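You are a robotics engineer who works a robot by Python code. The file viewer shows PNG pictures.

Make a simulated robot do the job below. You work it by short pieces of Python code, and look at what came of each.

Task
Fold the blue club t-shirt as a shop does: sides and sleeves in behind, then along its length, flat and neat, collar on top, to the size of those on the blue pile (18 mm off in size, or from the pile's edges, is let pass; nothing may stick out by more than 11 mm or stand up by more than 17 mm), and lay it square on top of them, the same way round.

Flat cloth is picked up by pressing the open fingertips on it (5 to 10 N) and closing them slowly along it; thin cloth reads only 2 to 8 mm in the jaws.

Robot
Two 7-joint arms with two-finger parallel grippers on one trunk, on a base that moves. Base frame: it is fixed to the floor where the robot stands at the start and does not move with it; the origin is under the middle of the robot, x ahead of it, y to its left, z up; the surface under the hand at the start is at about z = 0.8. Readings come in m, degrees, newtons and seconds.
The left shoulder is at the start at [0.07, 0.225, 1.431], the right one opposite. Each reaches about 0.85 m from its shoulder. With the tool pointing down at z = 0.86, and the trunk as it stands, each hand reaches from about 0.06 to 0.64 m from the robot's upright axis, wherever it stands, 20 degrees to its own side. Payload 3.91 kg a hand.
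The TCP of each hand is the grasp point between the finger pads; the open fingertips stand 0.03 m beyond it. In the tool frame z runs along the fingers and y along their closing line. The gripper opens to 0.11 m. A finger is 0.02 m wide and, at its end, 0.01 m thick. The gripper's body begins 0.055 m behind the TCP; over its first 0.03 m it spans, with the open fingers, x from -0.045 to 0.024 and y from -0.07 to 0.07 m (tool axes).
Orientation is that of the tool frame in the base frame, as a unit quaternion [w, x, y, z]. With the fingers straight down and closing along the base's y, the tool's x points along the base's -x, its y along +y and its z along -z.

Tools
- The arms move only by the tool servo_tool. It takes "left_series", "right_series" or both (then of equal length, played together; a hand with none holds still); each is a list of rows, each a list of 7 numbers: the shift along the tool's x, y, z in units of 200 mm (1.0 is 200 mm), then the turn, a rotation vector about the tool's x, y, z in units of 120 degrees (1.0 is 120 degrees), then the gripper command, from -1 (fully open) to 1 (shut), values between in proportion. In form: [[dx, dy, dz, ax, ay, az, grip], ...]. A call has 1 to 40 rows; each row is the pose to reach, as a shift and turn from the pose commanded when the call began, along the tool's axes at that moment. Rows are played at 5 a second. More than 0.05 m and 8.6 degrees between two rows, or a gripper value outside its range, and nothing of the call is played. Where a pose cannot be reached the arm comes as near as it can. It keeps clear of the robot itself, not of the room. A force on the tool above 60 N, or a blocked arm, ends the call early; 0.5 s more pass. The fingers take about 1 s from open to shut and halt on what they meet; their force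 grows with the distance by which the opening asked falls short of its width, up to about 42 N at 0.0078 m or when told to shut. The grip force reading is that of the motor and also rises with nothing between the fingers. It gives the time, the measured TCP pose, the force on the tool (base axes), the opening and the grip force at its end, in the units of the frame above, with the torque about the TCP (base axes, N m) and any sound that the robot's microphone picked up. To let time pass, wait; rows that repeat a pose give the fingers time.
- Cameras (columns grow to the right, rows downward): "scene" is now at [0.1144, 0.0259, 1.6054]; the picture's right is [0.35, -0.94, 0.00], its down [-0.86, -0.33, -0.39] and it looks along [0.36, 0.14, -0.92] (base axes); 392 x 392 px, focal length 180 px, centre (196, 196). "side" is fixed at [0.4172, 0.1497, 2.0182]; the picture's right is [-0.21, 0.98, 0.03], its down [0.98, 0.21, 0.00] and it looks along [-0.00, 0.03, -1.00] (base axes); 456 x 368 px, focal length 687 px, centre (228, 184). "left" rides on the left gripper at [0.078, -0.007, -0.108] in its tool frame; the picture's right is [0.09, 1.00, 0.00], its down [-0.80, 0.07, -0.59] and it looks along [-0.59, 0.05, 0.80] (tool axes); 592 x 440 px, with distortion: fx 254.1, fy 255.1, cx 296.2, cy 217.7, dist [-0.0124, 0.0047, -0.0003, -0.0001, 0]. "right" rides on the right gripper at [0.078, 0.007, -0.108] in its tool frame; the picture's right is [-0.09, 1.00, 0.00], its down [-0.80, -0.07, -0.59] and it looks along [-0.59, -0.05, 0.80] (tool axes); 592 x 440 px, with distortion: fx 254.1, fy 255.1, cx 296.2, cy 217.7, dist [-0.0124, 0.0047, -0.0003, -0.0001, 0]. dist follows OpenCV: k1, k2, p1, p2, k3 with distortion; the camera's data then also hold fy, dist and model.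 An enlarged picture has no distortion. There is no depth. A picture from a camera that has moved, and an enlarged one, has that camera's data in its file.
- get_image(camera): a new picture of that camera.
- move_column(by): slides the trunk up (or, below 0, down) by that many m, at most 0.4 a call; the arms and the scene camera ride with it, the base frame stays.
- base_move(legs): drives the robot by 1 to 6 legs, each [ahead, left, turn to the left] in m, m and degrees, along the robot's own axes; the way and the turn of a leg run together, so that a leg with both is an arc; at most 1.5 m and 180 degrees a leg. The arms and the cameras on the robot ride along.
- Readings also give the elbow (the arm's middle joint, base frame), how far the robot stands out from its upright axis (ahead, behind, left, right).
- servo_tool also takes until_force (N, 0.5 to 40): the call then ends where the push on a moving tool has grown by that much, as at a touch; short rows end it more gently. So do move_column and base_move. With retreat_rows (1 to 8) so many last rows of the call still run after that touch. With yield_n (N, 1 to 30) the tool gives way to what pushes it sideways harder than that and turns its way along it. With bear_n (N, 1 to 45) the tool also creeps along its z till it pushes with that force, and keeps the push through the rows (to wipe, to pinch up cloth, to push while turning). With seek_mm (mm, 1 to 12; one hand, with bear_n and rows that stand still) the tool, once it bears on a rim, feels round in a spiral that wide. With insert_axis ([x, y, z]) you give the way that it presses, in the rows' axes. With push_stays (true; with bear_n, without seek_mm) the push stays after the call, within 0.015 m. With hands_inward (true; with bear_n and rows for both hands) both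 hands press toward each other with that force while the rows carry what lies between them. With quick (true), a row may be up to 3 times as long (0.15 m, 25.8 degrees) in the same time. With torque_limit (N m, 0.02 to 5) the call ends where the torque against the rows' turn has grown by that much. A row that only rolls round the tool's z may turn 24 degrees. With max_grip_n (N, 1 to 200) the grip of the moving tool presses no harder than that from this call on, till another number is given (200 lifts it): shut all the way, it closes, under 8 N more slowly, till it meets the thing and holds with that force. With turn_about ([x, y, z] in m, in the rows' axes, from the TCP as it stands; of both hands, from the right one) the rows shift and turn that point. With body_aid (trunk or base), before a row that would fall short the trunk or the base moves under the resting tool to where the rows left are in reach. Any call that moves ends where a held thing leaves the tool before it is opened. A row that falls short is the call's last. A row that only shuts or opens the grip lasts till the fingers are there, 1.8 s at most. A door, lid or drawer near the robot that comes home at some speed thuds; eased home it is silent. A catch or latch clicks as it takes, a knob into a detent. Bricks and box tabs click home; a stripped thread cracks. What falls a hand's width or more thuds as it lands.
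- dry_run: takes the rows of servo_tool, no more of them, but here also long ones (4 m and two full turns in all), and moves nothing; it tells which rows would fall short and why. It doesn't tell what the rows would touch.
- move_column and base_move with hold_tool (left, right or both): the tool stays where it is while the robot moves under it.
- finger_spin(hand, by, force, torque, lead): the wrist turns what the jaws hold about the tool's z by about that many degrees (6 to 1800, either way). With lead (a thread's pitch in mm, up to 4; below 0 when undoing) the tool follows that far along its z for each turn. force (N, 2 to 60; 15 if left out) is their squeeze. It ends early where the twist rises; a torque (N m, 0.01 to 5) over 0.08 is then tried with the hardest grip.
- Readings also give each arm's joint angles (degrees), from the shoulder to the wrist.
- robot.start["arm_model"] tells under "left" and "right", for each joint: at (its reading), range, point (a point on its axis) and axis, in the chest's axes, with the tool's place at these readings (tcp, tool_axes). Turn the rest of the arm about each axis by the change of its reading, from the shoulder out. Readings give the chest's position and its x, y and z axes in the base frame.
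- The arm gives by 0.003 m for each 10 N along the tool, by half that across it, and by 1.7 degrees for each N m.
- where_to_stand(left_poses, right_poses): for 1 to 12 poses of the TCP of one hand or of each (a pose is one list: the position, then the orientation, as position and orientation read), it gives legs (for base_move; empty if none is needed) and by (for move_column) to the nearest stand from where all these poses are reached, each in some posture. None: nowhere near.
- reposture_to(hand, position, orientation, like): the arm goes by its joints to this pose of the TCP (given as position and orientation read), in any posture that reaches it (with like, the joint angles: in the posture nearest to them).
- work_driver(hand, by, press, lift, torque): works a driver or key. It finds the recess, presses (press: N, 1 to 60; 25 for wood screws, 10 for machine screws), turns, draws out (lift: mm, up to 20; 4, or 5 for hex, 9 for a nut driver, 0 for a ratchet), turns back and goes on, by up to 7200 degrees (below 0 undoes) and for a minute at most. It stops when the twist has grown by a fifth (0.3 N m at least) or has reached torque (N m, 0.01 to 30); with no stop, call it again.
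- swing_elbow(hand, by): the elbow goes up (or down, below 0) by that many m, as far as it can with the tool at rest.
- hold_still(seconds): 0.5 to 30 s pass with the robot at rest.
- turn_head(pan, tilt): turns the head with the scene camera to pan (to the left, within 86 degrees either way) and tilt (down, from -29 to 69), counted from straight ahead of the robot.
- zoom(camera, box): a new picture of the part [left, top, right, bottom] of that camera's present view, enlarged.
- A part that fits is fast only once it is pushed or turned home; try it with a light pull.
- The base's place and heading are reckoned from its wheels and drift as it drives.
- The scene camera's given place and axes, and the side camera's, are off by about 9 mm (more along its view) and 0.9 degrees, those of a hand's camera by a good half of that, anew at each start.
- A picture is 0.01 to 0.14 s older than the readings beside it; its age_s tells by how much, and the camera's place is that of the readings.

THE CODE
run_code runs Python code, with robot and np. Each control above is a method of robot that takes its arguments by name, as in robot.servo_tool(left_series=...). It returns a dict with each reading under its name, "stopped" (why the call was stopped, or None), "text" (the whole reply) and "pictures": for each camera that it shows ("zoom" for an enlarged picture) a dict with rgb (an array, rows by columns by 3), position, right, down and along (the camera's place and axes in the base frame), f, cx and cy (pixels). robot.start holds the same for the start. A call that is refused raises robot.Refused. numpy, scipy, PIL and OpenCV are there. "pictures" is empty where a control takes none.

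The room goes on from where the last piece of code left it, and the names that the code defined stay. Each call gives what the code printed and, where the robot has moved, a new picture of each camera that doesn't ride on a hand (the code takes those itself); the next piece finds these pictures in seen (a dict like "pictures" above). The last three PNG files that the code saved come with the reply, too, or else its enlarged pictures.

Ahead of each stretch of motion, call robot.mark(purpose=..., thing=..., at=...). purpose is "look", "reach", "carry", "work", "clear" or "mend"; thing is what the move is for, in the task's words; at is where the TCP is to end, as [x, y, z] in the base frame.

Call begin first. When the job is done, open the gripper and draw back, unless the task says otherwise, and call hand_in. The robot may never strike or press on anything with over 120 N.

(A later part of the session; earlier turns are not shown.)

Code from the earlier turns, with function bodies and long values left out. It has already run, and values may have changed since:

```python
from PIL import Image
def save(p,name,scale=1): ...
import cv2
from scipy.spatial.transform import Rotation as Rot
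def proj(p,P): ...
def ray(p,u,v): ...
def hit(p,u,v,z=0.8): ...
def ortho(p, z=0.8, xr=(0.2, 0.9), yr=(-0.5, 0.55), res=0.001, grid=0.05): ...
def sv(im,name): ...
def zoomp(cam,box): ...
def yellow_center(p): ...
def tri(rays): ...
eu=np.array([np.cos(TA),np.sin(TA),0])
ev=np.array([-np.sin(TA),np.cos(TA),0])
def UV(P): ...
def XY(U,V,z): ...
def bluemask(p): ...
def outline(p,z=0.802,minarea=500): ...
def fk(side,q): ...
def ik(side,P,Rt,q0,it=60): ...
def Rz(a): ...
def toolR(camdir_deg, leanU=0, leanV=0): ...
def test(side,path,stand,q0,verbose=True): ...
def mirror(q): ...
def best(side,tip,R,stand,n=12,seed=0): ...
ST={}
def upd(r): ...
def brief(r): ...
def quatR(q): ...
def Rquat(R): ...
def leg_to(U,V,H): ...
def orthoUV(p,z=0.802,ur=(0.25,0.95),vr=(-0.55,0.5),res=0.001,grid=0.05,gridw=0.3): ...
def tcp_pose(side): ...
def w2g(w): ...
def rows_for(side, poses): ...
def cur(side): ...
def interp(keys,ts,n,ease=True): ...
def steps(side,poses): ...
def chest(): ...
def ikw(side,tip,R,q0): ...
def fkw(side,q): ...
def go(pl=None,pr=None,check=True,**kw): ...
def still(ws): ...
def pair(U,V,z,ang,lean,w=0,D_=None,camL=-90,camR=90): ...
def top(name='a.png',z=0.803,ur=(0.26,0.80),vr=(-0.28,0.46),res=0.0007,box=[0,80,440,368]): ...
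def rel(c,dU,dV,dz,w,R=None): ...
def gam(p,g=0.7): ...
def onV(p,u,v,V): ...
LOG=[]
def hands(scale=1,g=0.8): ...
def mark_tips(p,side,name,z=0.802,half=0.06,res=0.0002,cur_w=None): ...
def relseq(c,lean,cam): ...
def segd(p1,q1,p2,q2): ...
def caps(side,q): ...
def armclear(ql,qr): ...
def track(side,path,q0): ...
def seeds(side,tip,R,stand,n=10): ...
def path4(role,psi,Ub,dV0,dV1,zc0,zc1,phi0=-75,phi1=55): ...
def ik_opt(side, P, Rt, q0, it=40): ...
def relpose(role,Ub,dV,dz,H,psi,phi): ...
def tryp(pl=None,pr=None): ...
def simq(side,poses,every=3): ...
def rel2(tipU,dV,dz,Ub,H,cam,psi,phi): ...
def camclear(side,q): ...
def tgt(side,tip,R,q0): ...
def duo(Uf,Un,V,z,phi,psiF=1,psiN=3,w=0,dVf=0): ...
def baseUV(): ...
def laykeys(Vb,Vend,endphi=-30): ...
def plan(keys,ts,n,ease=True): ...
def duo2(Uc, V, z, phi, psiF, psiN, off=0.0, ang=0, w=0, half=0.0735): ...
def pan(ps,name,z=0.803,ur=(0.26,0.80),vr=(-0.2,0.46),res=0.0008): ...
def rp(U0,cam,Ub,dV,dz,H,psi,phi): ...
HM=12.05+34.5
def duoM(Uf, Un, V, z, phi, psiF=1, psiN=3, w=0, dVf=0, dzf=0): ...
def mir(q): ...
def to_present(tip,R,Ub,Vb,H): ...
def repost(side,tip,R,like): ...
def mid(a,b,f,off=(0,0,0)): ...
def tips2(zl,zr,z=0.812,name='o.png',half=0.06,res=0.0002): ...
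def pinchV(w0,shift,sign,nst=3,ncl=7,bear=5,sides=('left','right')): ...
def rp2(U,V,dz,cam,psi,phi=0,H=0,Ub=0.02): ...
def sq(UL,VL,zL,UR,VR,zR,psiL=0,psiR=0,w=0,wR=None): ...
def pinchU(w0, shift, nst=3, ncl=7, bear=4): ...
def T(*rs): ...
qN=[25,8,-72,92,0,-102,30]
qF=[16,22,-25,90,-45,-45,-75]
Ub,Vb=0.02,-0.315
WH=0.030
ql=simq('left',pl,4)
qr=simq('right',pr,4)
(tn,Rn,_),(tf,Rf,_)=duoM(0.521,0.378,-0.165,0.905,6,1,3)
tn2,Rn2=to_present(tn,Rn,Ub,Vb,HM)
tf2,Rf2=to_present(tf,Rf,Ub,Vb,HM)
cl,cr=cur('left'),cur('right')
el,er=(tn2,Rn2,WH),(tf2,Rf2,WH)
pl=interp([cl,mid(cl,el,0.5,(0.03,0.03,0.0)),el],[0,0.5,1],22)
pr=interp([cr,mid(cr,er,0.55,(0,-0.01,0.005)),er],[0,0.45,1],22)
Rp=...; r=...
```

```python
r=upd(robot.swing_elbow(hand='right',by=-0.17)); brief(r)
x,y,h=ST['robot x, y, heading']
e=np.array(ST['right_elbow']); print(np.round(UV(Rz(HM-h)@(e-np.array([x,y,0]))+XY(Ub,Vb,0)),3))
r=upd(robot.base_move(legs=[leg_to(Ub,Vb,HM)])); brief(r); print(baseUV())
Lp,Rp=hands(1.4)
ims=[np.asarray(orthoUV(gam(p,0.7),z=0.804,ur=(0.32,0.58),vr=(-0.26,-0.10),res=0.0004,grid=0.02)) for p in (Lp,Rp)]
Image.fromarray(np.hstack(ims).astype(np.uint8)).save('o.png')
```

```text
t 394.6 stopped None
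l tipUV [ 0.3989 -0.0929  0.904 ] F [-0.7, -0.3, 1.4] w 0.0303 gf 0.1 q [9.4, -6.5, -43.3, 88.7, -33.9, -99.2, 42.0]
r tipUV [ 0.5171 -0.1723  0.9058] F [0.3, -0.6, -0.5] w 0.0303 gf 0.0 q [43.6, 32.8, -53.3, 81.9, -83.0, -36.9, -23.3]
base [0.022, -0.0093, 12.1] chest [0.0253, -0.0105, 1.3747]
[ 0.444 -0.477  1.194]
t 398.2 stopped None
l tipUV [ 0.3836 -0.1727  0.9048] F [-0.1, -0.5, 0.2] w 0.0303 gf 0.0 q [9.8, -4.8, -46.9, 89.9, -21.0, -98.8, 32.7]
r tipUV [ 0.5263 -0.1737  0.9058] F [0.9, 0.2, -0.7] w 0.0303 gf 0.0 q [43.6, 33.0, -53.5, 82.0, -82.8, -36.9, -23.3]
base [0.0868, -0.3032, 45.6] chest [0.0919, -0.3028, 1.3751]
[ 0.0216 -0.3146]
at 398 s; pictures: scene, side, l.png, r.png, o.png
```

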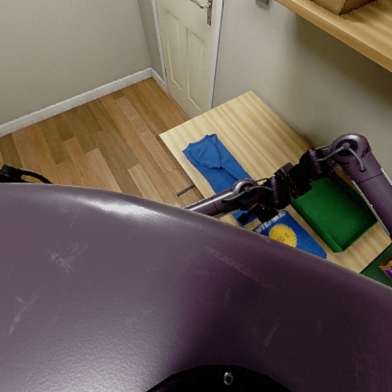

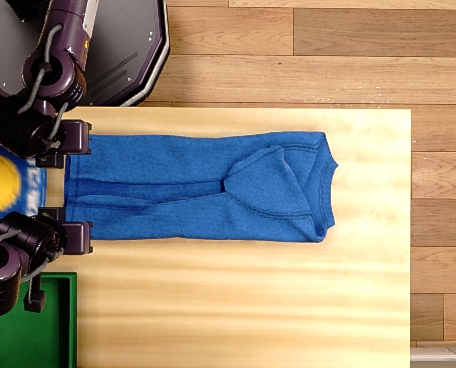

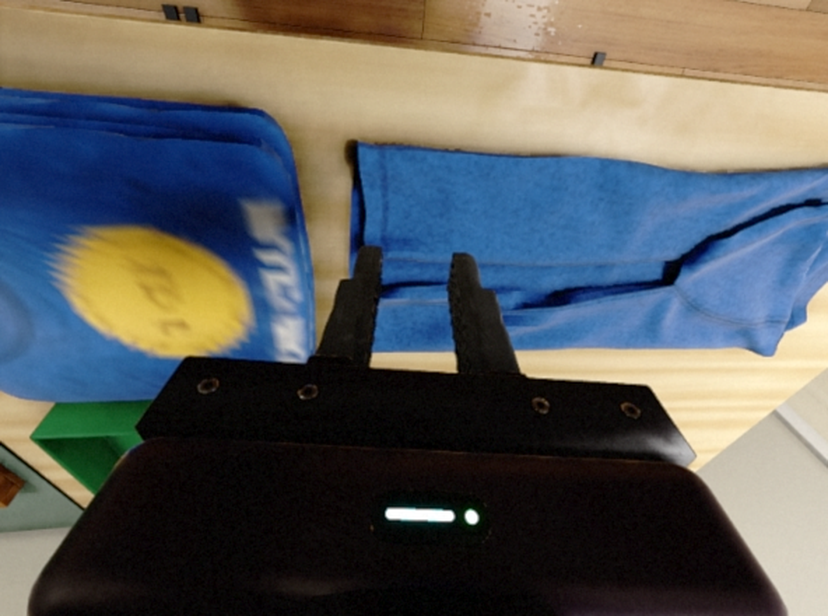

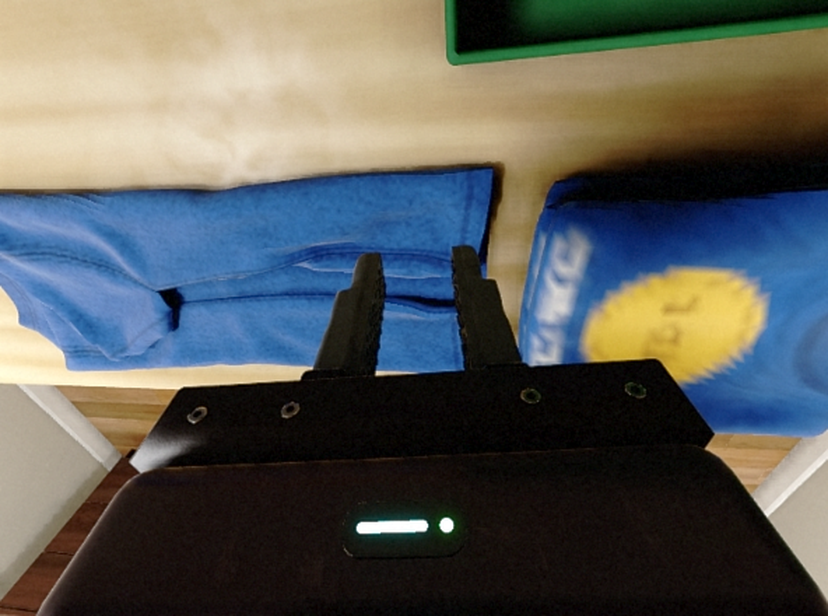

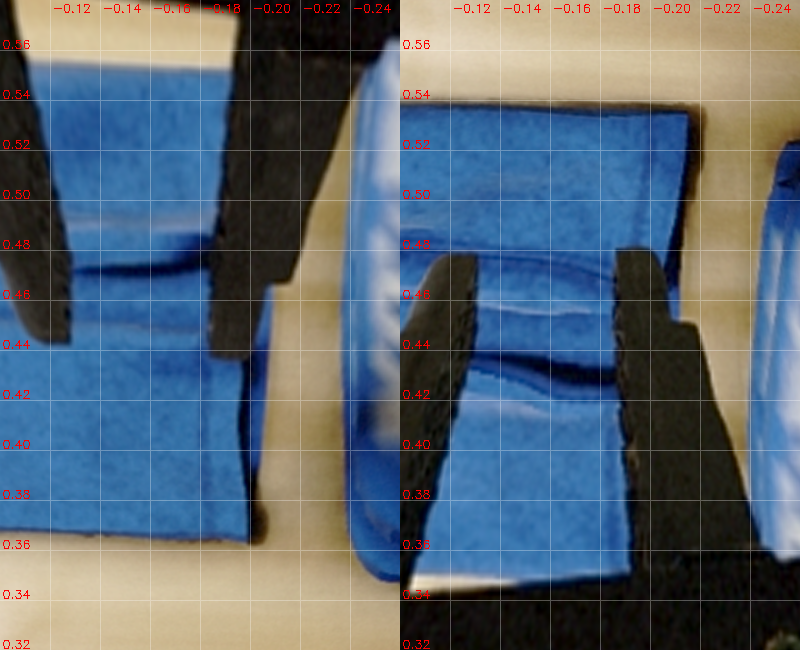

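```python
WH=0.025
K=[duoM(0.519,0.383,-0.190,0.86,5,1,3,w=WH,dVf=-0.010),duoM(0.517,0.383,-0.193,0.817,5,1,3,w=WH,dVf=-0.012)]
pl,pr=plan(K,[0,1,2],9)
ql=simq('left',pl,9); qr=simq('right',pr,9); print(armclear(ql[-1],qr[-1]))
if tryp(pl,pr):
    r=go(pl,pr)
    zl=zoomp('left',[210,90,390,230]); zr=zoomp('right',[210,90,390,230])
    save(gam(zl,0.7),'l.png',1.5); save(gam(zr,0.7),'r.png',1.5)
    tips2(zl,zr,z=0.803)
```

```text
l 9 [ 13.  -4. -53.  75. -18. -84.  36.] 0.0001
r 9 [ 37.  34. -58.  75. -67. -37. -38.] 0.0001
0.039064171415522264
L steps [0.012 0.492]
R steps [0.014 0.404]
every row is in reach
t 400.2 stopped None
l tipUV [ 0.3827 -0.1927  0.8173] F [0.0, -1.9, 0.0] w 0.0255 gf 0.1 q [12.5, -4.2, -53.6, 74.8, -17.0, -84.1, 36.6]
r tipUV [ 0.5169 -0.205   0.8171] F [-0.1, -0.1, 0.1] w 0.0241 gf 0.1 q [42.1, 36.2, -67.8, 76.7, -64.2, -31.8, -32.7]
base [0.0869, -0.3033, 45.6] chest [0.0915, -0.3021, 1.3756]
at 400 s; pictures: scene, side, l.png, r.png, o.png
```

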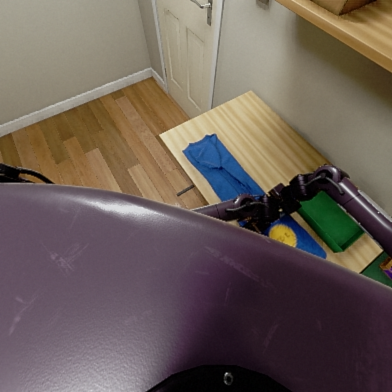

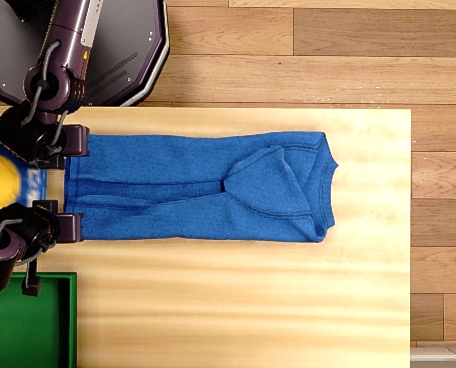

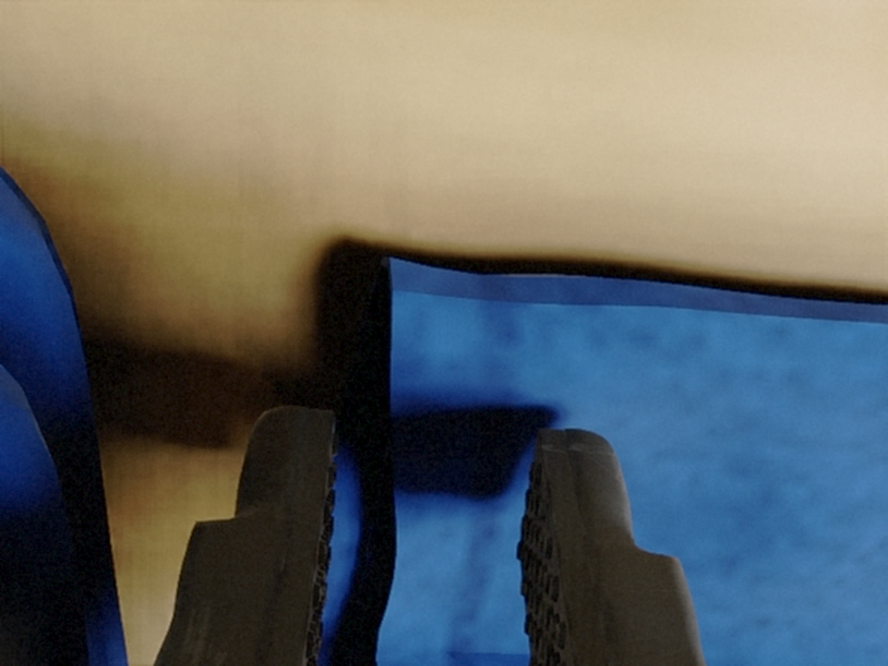

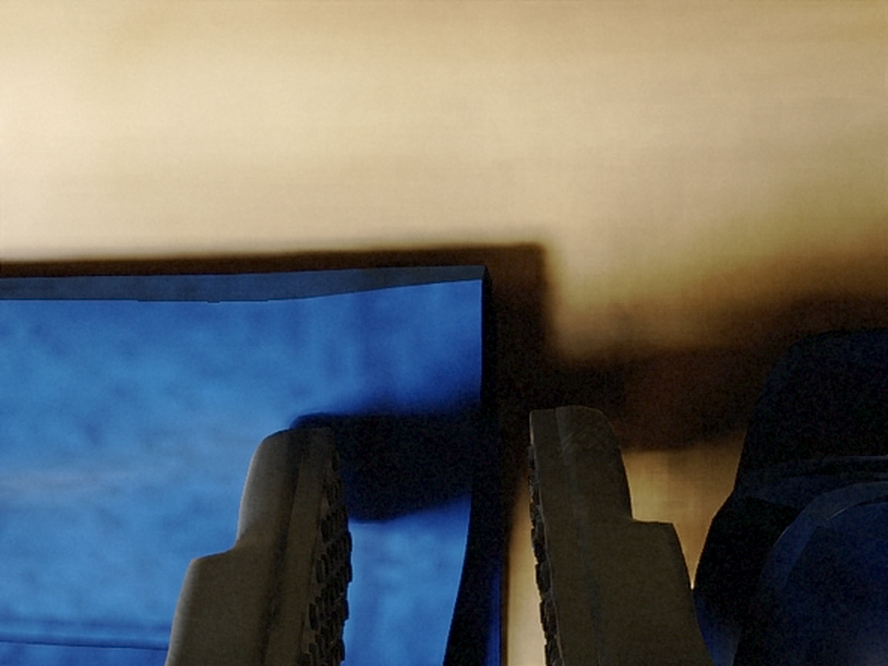

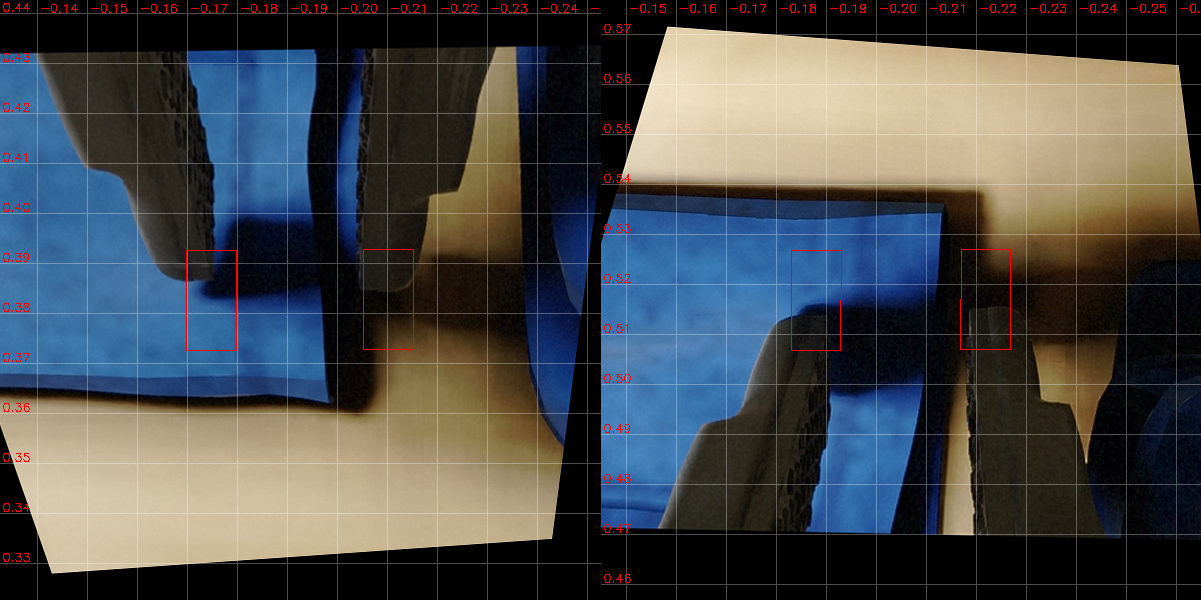

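```python
WH=0.028
K=[duoM(0.517,0.383,-0.1952,0.8075,5,1,3,w=WH,dVf=-0.0095)]
pl,pr=plan(K,[0,1],3,ease=False)
pl=[(a[0],a[1],WH) for a in pl]; pr=[(a[0],a[1],WH) for a in pr]
r=go(pl,pr)
robot.mark(purpose='work',thing='hem of the blue club t-shirt',at=[float(v) for v in XY(0.383,-0.185,0.833)])
r=pinchV(WH,0.011,+1,nst=5,ncl=7,bear=6)
zl=zoomp('left',[210,90,390,230]); zr=zoomp('right',[210,90,390,230])
save(gam(zl,0.55),'l.png',1.5); save(gam(zr,0.55),'r.png',1.5)
```

```text
t 401.3 stopped None
l tipUV [ 0.3831 -0.1949  0.8072] F [0.3, -1.9, -1.0] w 0.0286 gf 0.1 q [13.1, -4.5, -54.5, 72.5, -16.3, -82.4, 36.8]
r tipUV [ 0.5168 -0.2044  0.8074] F [-0.1, -0.4, 0.8] w 0.0282 gf 0.0 q [41.7, 35.5, -68.3, 74.9, -62.5, -31.5, -34.1]
base [0.0869, -0.3033, 45.6] chest [0.0914, -0.3023, 1.3756]
t 404.2 stopped None
l tipUV [ 0.3843 -0.1851  0.806 ] F [1.0, -4.4, 7.5] w 0.0031 gf 10.7 q [13.0, -3.8, -53.0, 72.7, -16.9, -81.6, 35.8]
r tipUV [ 0.5172 -0.1939  0.8051] F [0.8, -1.8, 6.4] w 0.0024 gf 17.0 q [42.4, 33.3, -68.5, 72.1, -62.3, -31.1, -34.9]
base [0.0869, -0.3034, 45.6] chest [0.0902, -0.3034, 1.3757]
at 404 s; pictures: scene, side, l.png, r.png
```

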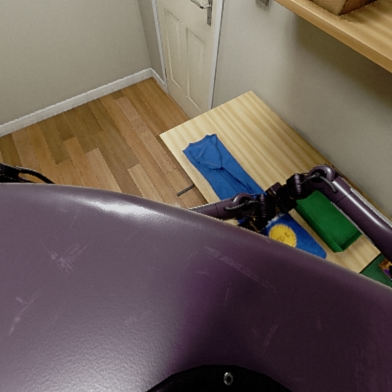

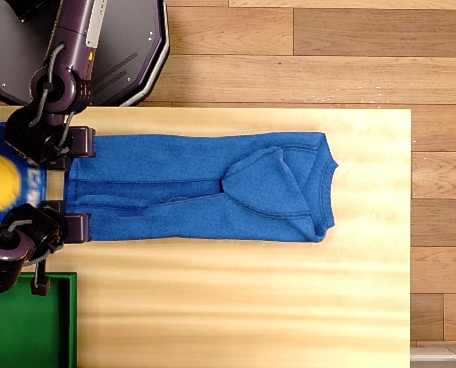

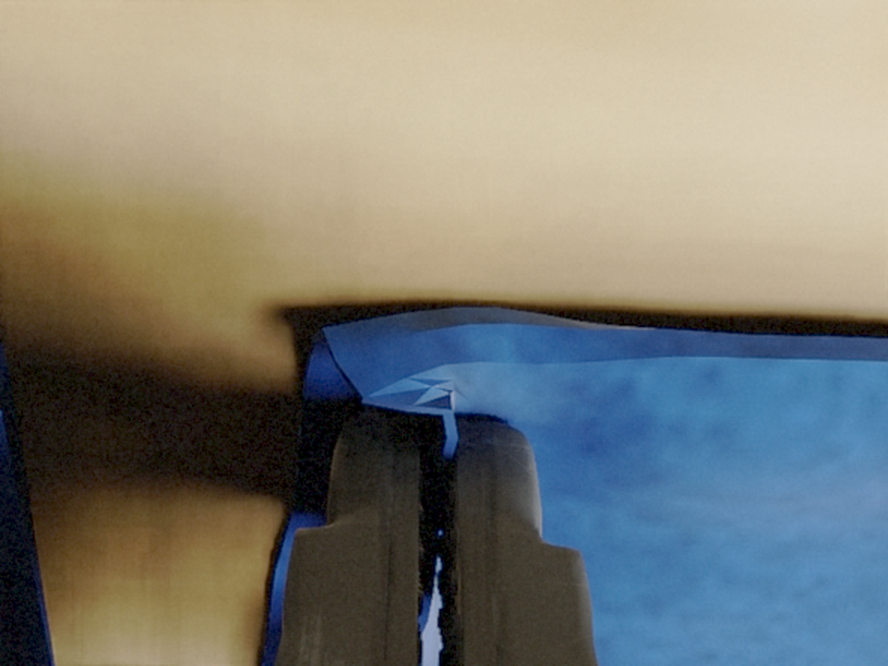

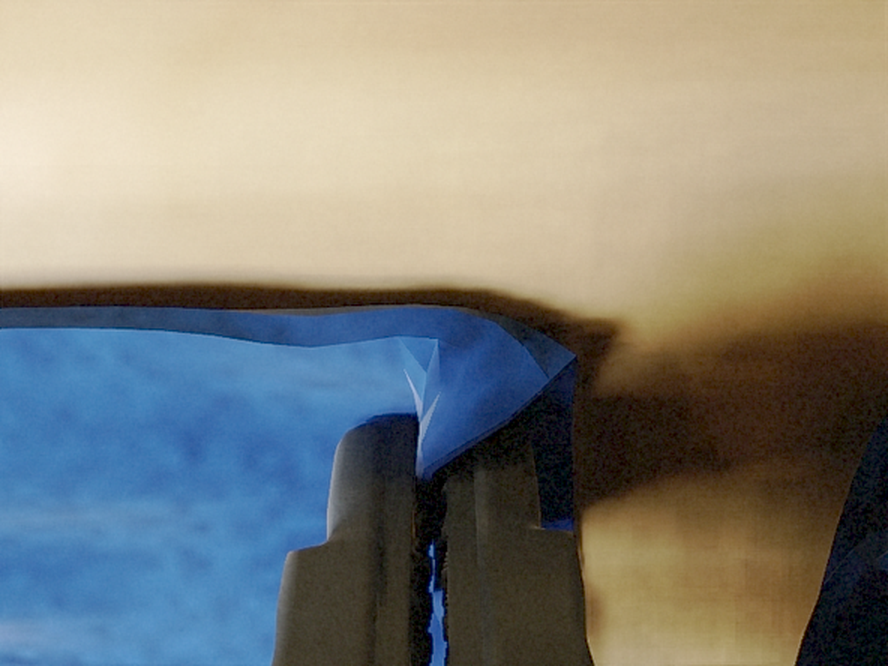

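```python
for i,(a,b,st) in enumerate(LOG):
    o=[]
    for sd in ('left','right'):
        R=quatR(st[sd+'_orientation']); o.append('%s w%.4f Fz%4.1f z^%s'%(np.round(UV(np.array(st[sd+'_position'])+0.03*R[:,2]),4),st[sd+'_gripper_width'],st[sd+'_ft_force'][2],np.round(UV(R[:,2])[:2],2)))
    if min(UV(np.array(st[sd+'_position']))[2] for sd in ('left','right'))<0.86: print(i,st['time_s'],*o)
```

```text
1 52.4 [0.68   0.2586 0.8222] w0.0296 Fz-0.5 z^[0. 0.] [ 0.5959 -0.0923  0.8212] w0.0303 Fz-0.5 z^[-0.  0.]
2 58.8 [0.6697 0.2598 0.8022] w0.0017 Fz 8.1 z^[ 0.01 -0.  ] [ 0.5867 -0.0963  0.8026] w0.0027 Fz 6.3 z^[-0.  0.]
3 65.1 [0.4072 0.2645 0.8259] w0.0017 Fz-0.1 z^[ 0.64 -0.  ] [ 0.5118 -0.0964  0.8192] w0.0024 Fz 2.7 z^[0.64 0.  ]
5 72.5 [0.6876 0.2629 0.8372] w0.0017 Fz 0.6 z^[-0. -0.] [ 0.5877 -0.0965  0.8155] w0.0024 Fz 0.4 z^[-0.01 -0.01]
6 73.9 [0.704  0.259  0.8261] w0.0017 Fz-1.5 z^[0. 0.] [ 0.5948 -0.096   0.8122] w0.0024 Fz 0.3 z^[ 0. -0.]
7 79.8 [0.4105 0.2608 0.8302] w0.0017 Fz 0.4 z^[ 0.64 -0.  ] [ 0.5149 -0.0956  0.8231] w0.0024 Fz 1.5 z^[0.64 0.  ]
9 94.6 [0.3652 0.2516 0.832 ] w0.0000 Fz 1.0 z^[ 0.53 -0.  ] [ 0.4876 -0.1248  0.8321] w0.0000 Fz 0.3 z^[0.35 0.26]
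10 100.9 [0.4567 0.3113 0.8042] w0.1078 Fz 4.9 z^[0. 0.] [ 0.4893 -0.0608  0.9257] w0.0248 Fz 1.7 z^[ 0.64 -0.03]
13 115.4 [ 0.5301 -0.1029  0.8265] w0.0282 Fz-1.3 z^[0.01 0.  ] [ 0.3843 -0.102   0.8255] w0.0279 Fz 0.8 z^[0.07 0.  ]
14 125.9 [ 0.5301 -0.1021  0.8037] w0.0061 Fz 7.3 z^[0.02 0.05] [ 0.3843 -0.0994  0.804 ] w0.0065 Fz 6.9 z^[0.05 0.05]
17 137.8 [0.5225 0.1655 0.8256] w0.0024 Fz 0.9 z^[ 0.04 -0.47] [0.3735 0.1655 0.8255] w0.0034 Fz 2.2 z^[ 0.07 -0.47]
21 156.2 [ 0.5203 -0.0161  0.81  ] w0.0065 Fz 6.6 z^[0.03 0.11] [ 0.3731 -0.0151  0.8077] w0.0078 Fz 7.6 z^[0.07 0.11]
38 276.2 [0.393  0.0697 0.8238] w0.0071 Fz-0.4 z^[0.09 0.43] [0.5279 0.07   0.8234] w0.0034 Fz 0.5 z^[0.03 0.44]
42 305.6 [ 0.3544 -0.1858  0.8181] w0.0041 Fz-0.8 z^[0.03 0.2 ] [ 0.574  -0.1746  0.8181] w0.0024 Fz 0.7 z^[0.04 0.2 ]
45 327.5 [0.4905 0.1775 0.82  ] w0.0041 Fz 0.6 z^[-0.06 -0.  ] [ 0.3927 -0.182   0.8186] w0.0027 Fz 0.3 z^[-0.06  0.  ]
49 368.4 [0.6954 0.1674 0.8219] w0.0034 Fz 2.4 z^[0.34 0.  ] [ 0.5572 -0.1597  0.8312] w0.0024 Fz 1.1 z^[ 0.03 -0.  ]
50 373.6 [0.4178 0.1714 0.8257] w0.0034 Fz 0.7 z^[0.57 0.  ] [ 0.495  -0.1607  0.8223] w0.0024 Fz 1.0 z^[0.54 0.  ]
51 375.3 [0.3895 0.169  0.8185] w0.0034 Fz 2.2 z^[ 0.55 -0.  ] [ 0.4871 -0.1636  0.8164] w0.0024 Fz 1.0 z^[ 0.54 -0.  ]
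52 375.3 [0.3895 0.169  0.8185] w0.0034 Fz 2.2 z^[ 0.55 -0.  ] [ 0.4871 -0.1636  0.8164] w0.0024 Fz 1.0 z^[ 0.54 -0.  ]
at 404 s; pictures: none, as the robot has not moved
```

```python
def crop(p,box=(210,90,390,230),g=0.55,s=3.2):
    im=gam(p,g)['rgb'][box[1]:box[3],box[0]:box[2]].astype(np.uint8)
    return cv2.resize(im,None,fx=s,fy=s,interpolation=cv2.INTER_CUBIC)
Image.fromarray(np.vstack([np.hstack([crop(LOG[i][0]),crop(LOG[i][1])]) for i in (13,14)])).save('a.png')
Image.fromarray(np.vstack([np.hstack([crop(LOG[i][0]),crop(LOG[i][1])]) for i in (15,17)])).save('b.png')
Lp,Rp=hands(1.6,0.6)
Image.fromarray(np.hstack([crop(Lp,(200,90,400,260)),crop(Rp,(200,90,400,260))])).save('c.png')
print([LOG[i][2]['left_gripper_width'] for i in (14,15,16,17)])
```

```text
[0.0061, 0.002, 0.0024, 0.0024]
at 404 s; pictures: l.png, r.png, c.png
```

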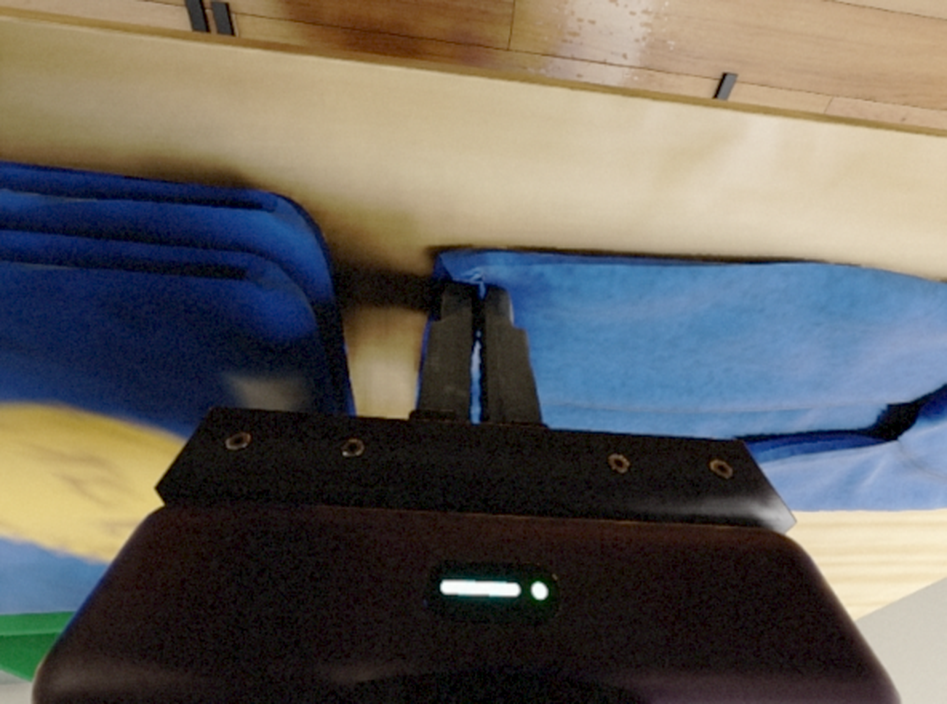

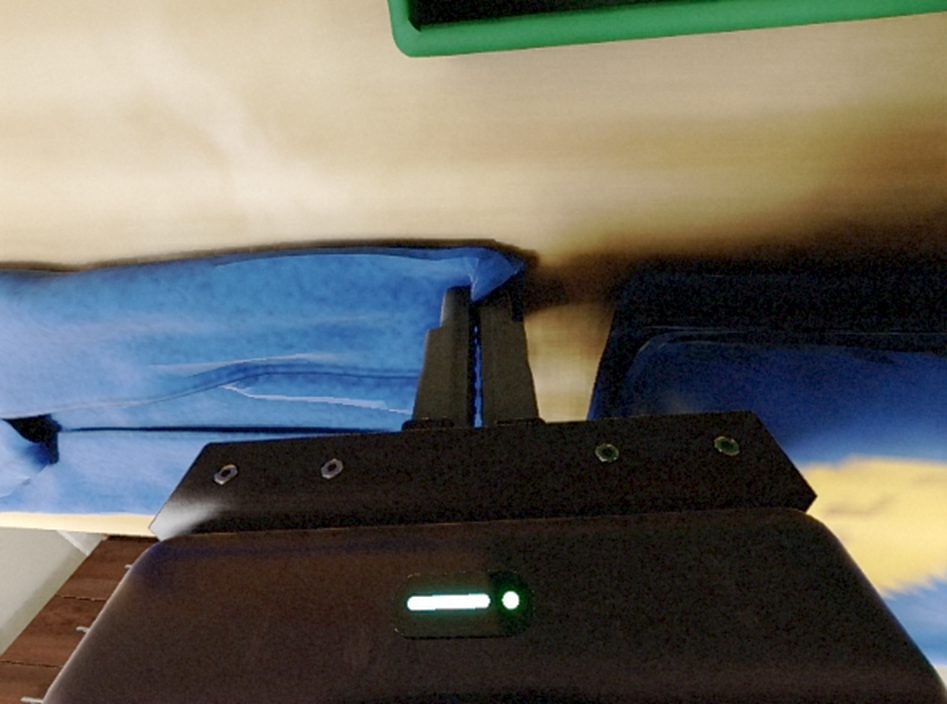

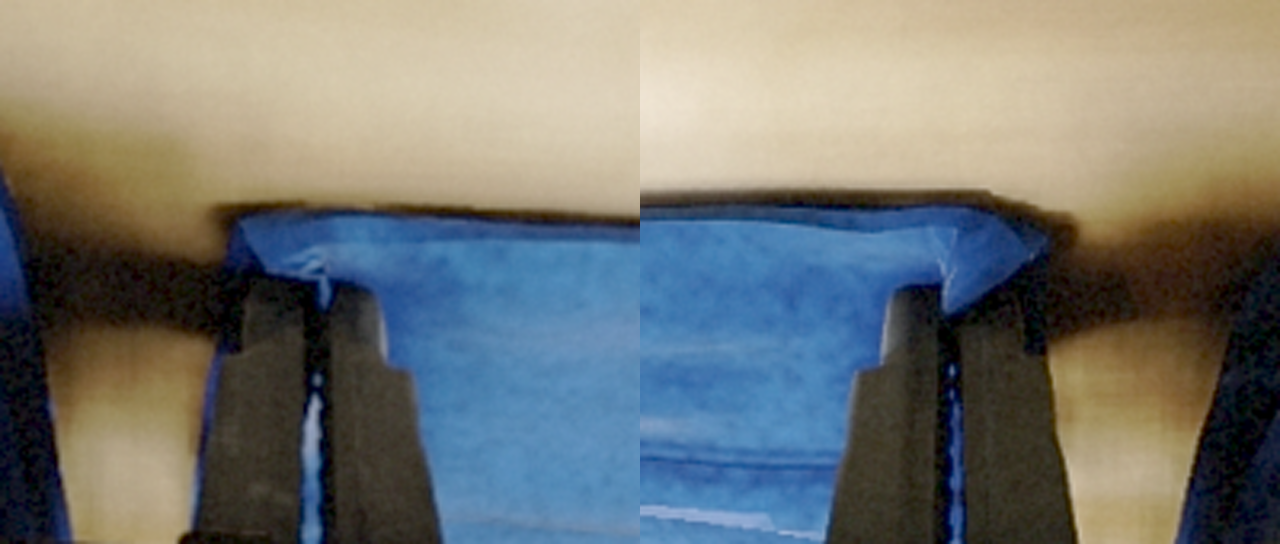

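View a.png

```text
The path a.png is not an absolute path, it should start with `/`. Maybe you meant /a.png?
```

```python
Image.fromarray(np.vstack([np.hstack([crop(LOG[i][0]),crop(LOG[i][1])]) for i in (13,14)])).save('a.png')
Image.fromarray(np.vstack([np.hstack([crop(LOG[i][0]),crop(LOG[i][1])]) for i in (15,17)])).save('b.png')
Image.fromarray(np.vstack([np.hstack([crop(LOG[i][0]),crop(LOG[i][1])]) for i in (20,21)])).save('c.png')
```

```text
at 404 s; pictures: a.png, b.png, c.png
```

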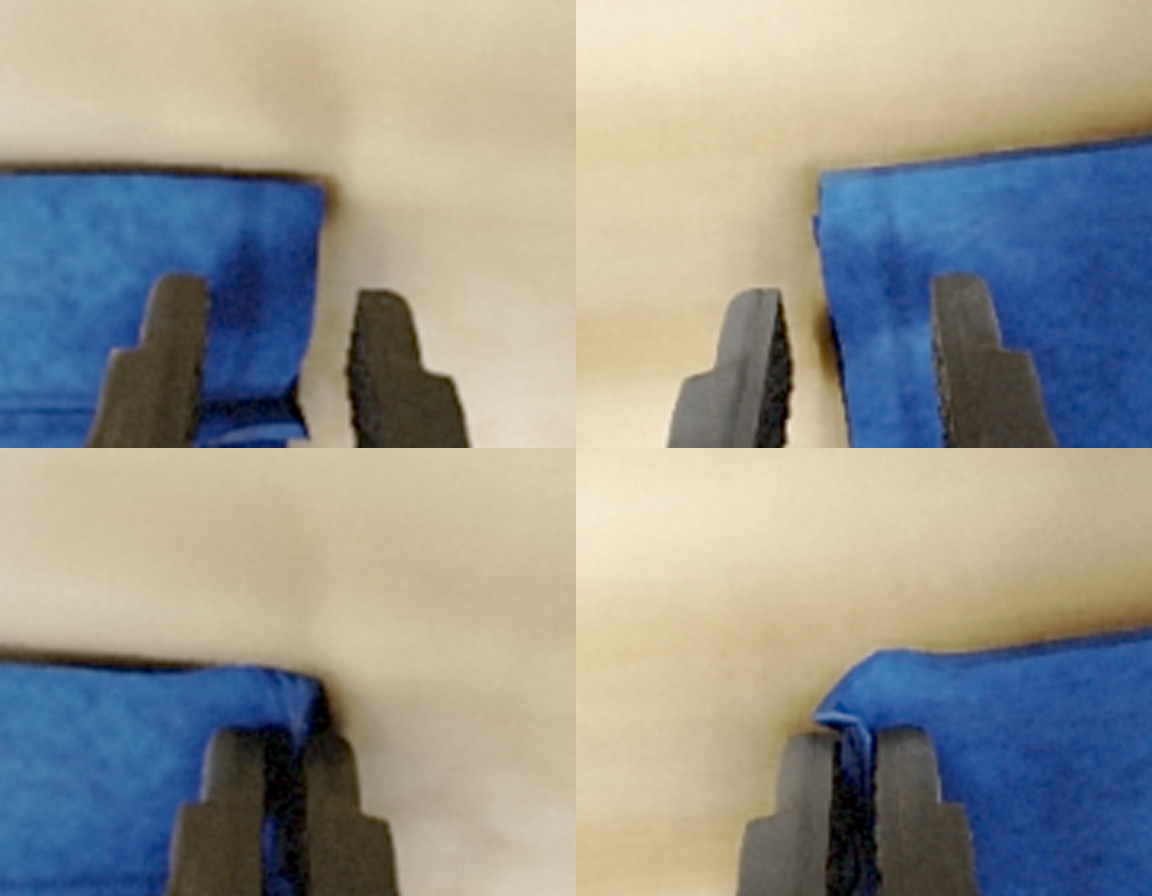

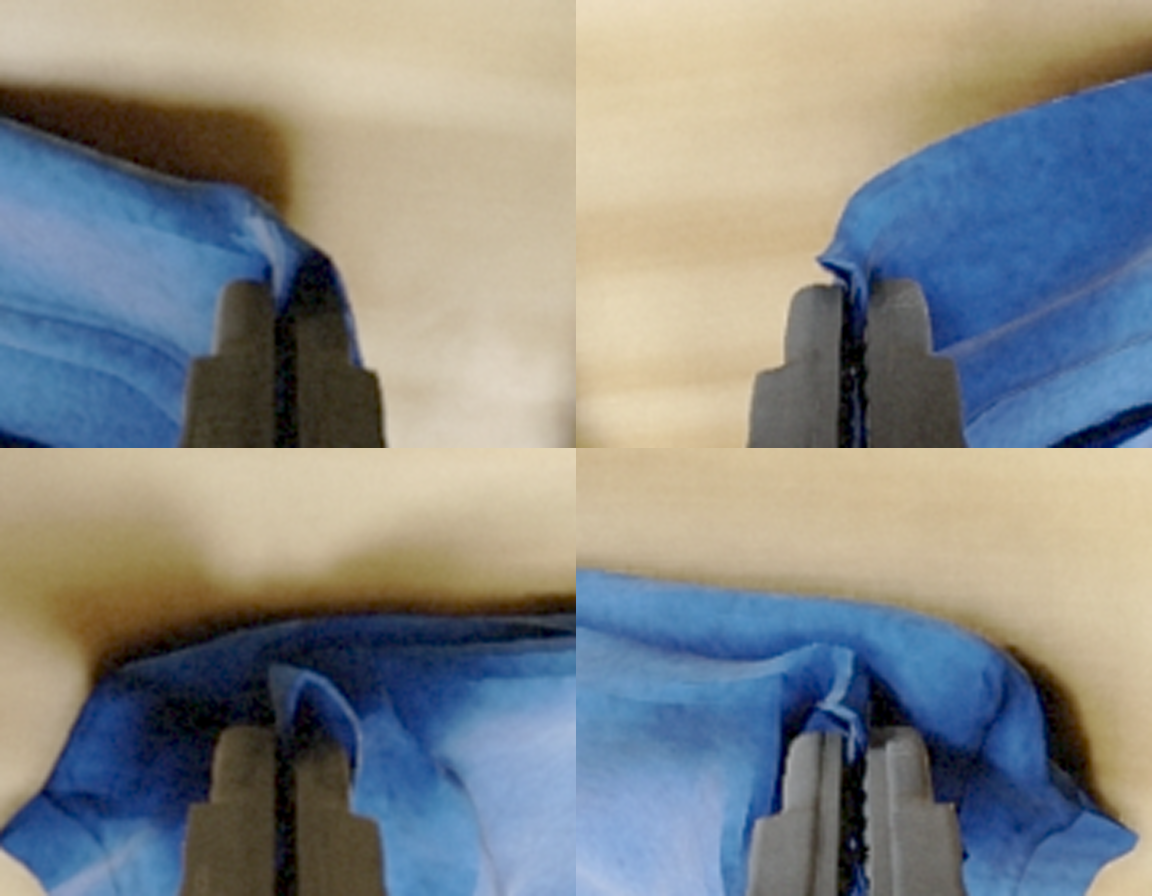

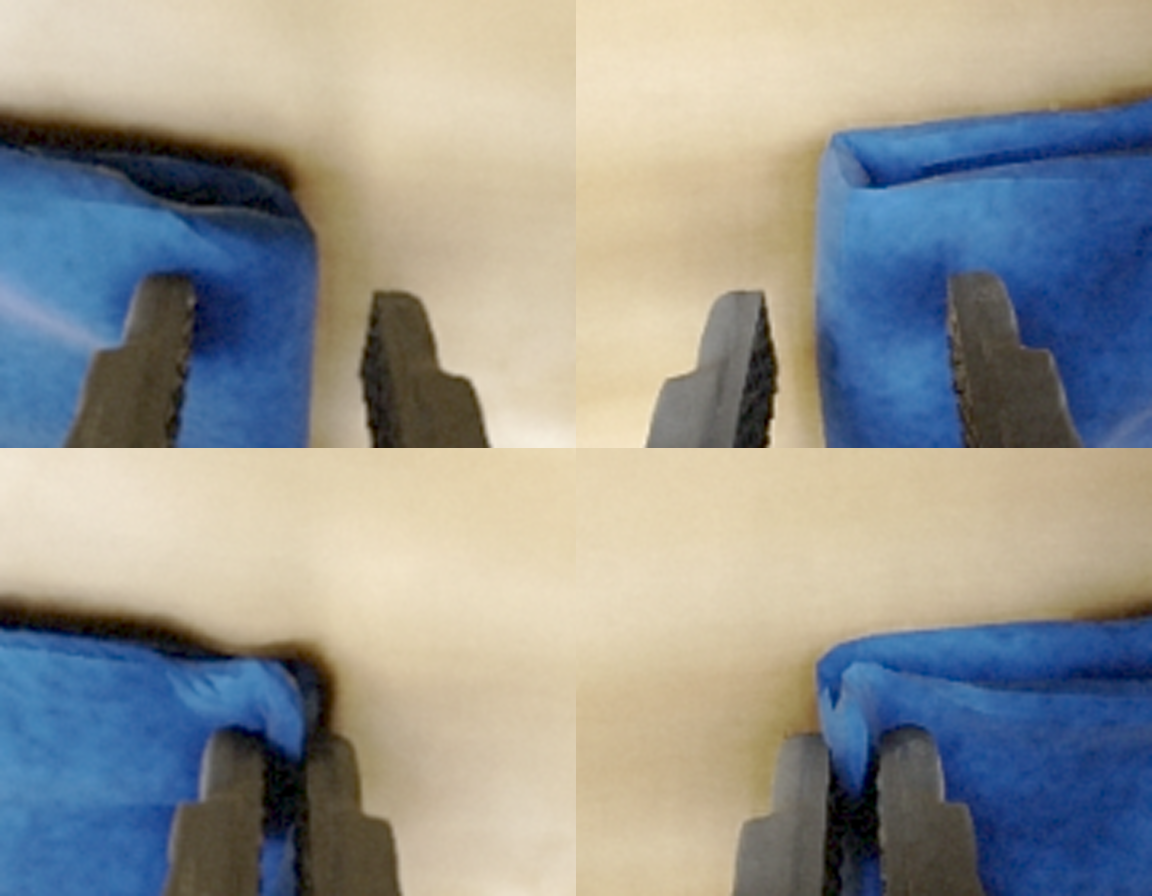

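```python
robot.mark(purpose='mend',thing='hem of the blue club t-shirt: only the flaps were caught, grip all layers',at=[float(v) for v in XY(0.370,-0.197,0.835)])
WH=0.028
K=[duoM(0.5172,0.384,-0.187,0.8085,5,1,3,w=0.012,dVf=-0.009),
   duoM(0.520,0.381,-0.191,0.8125,6,1,3,w=0.024,dVf=-0.009),
   duoM(0.527,0.373,-0.1935,0.8135,9,1,2,w=WH,dVf=-0.009),
   duoM(0.529,0.371,-0.1935,0.8095,10,1,2,w=WH,dVf=-0.009)]
pl,pr=plan(K,[0,1,2,3.2,4],9,ease=False)
ws=[0.012,0.016,0.022,WH]+[WH]*5
pl=[(a[0],a[1],w) for a,w in zip(pl,ws)]; pr=[(a[0],a[1],w) for a,w in zip(pr,ws)]
if tryp(pl,pr):
    r=go(pl,pr)
    zl=zoomp('left',[210,90,390,230]); zr=zoomp('right',[210,90,390,230])
    save(gam(zl,0.5),'l.png',1.5); save(gam(zr,0.5),'r.png',1.5)
    tips2(gam(zl,0.6),gam(zr,0.6),z=0.803)
```

```text
L steps [0.004 1.171]
R steps [0.003 1.111]
every row is in reach
t 406.5 stopped None
l tipUV [ 0.3702 -0.192   0.8067] F [0.7, -1.8, -0.4] w 0.0282 gf 0.1 q [14.7, -3.2, -60.4, 73.0, -13.9, -85.6, 39.3]
r tipUV [ 0.5287 -0.2017  0.808 ] F [0.4, 0.9, -0.1] w 0.0275 gf 0.1 q [40.4, 38.2, -67.3, 75.8, -57.5, -27.8, -38.2]
base [0.0869, -0.3033, 45.6] chest [0.0916, -0.3025, 1.3756]
at 407 s; pictures: scene, side, l.png, r.png, o.png
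```

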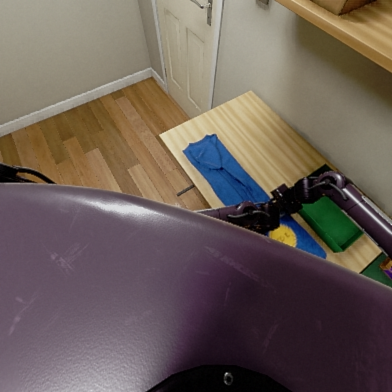

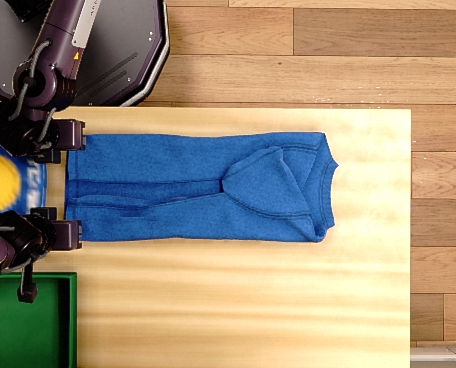

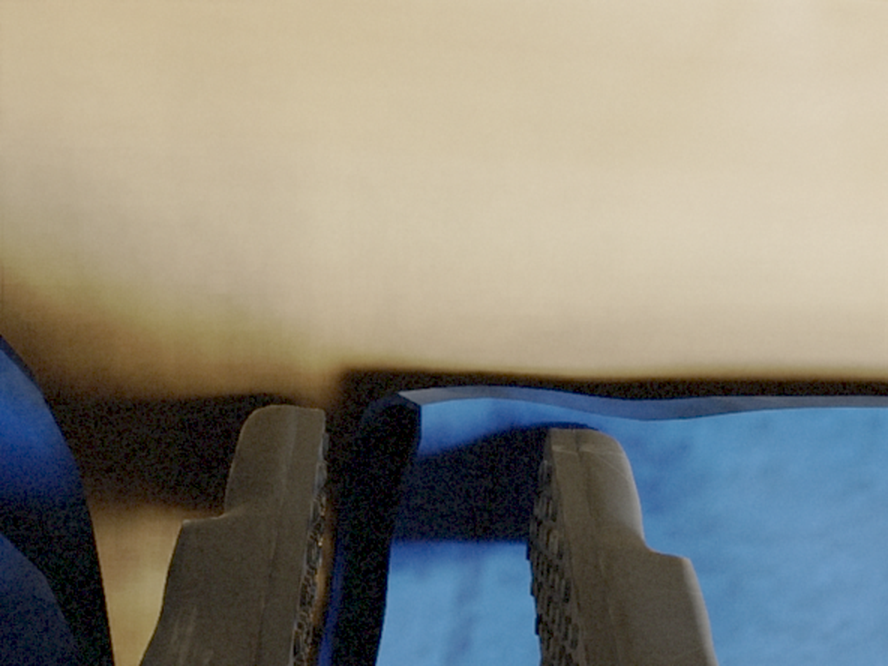

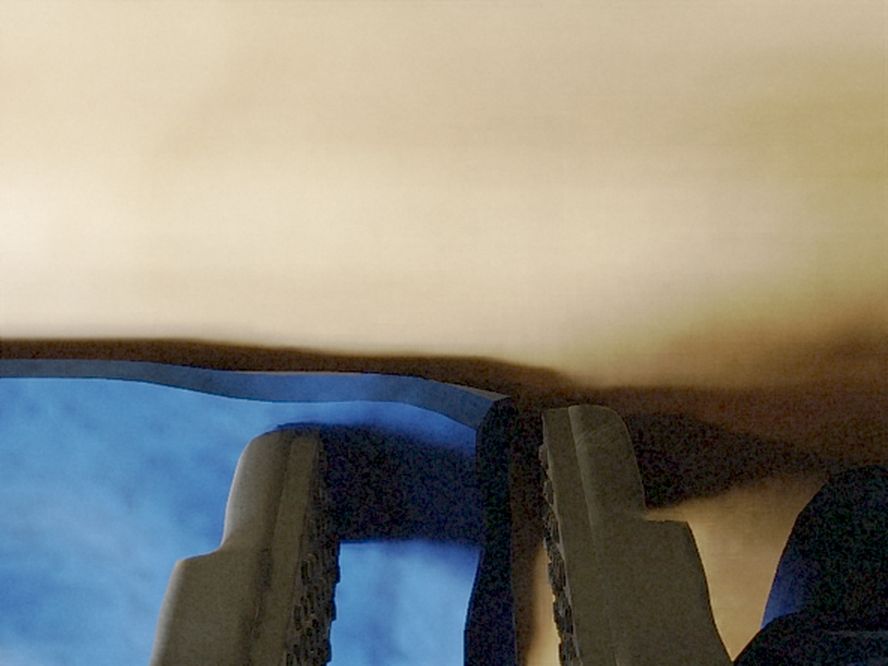

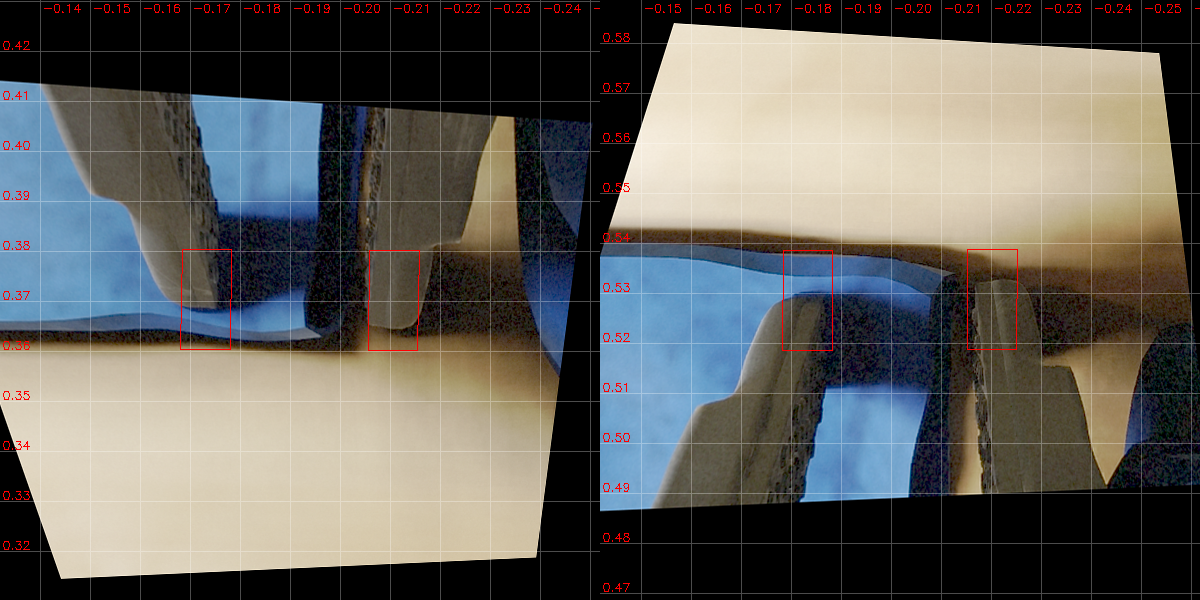

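```python
def pinchR(w0,sign,roll,nst=5,ws=None,bear=6,sides=('left','right'),keep=0.8):
    # inner finger (on the side sign*V) stays put; the hand rolls by roll so that the outer finger stays low
    out={}
    if ws is None: ws=list(np.linspace(w0,0,8)[1:])+[0,0]
    for side in sides:
        t,R,_=cur(side); y=R[:,1]*np.sign(R[:,1]@ev)*sign; I=t+y*w0/2
        P=[(t,R,w0)]*nst
        for w in ws:
            we=max(w,0.004); f=min(1,(w0-we)/(0.4*w0))
            R2=Rot.from_rotvec(eu*np.radians(sign*roll*f)).as_matrix()@R; y2=R2[:,1]*np.sign(R2[:,1]@ev)*sign
            t2=I-y2*we/2; t2=t2-ev*sign*(1-keep)*(w0-we)/2; t2[2]=t[2]+0.5*(t2[2]-t[2])
            P.append((t2,R2,w))
        out[side]=P
    return go(out.get('left'),out.get('right'),check=False,bear_n=bear)
robot.mark(purpose='work',thing='hem of the blue club t-shirt',at=[float(v) for v in XY(0.370,-0.19,0.833)])
r=pinchR(0.028,+1,3,nst=6,bear=7)
zl=zoomp('left',[210,90,390,230]); zr=zoomp('right',[210,90,390,230])
save(gam(zl,0.5),'l.png',1.5); save(gam(zr,0.5),'r.png',1.5)
```

```text
t 414.7 stopped None
l tipUV [ 0.3703 -0.182   0.8053] F [-0.9, -0.5, 6.2] w 0.0037 gf 8.3 q [16.5, -2.7, -63.1, 72.0, -12.6, -86.2, 40.3]
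r tipUV [ 0.5285 -0.1909  0.8054] F [-0.3, -2.2, 7.7] w 0.0041 gf 14.8 q [39.4, 38.2, -66.9, 75.4, -53.8, -25.7, -40.3]
base [0.0869, -0.3033, 45.6] chest [0.0902, -0.3033, 1.3757]
at 415 s; pictures: scene, side, l.png, r.png
```

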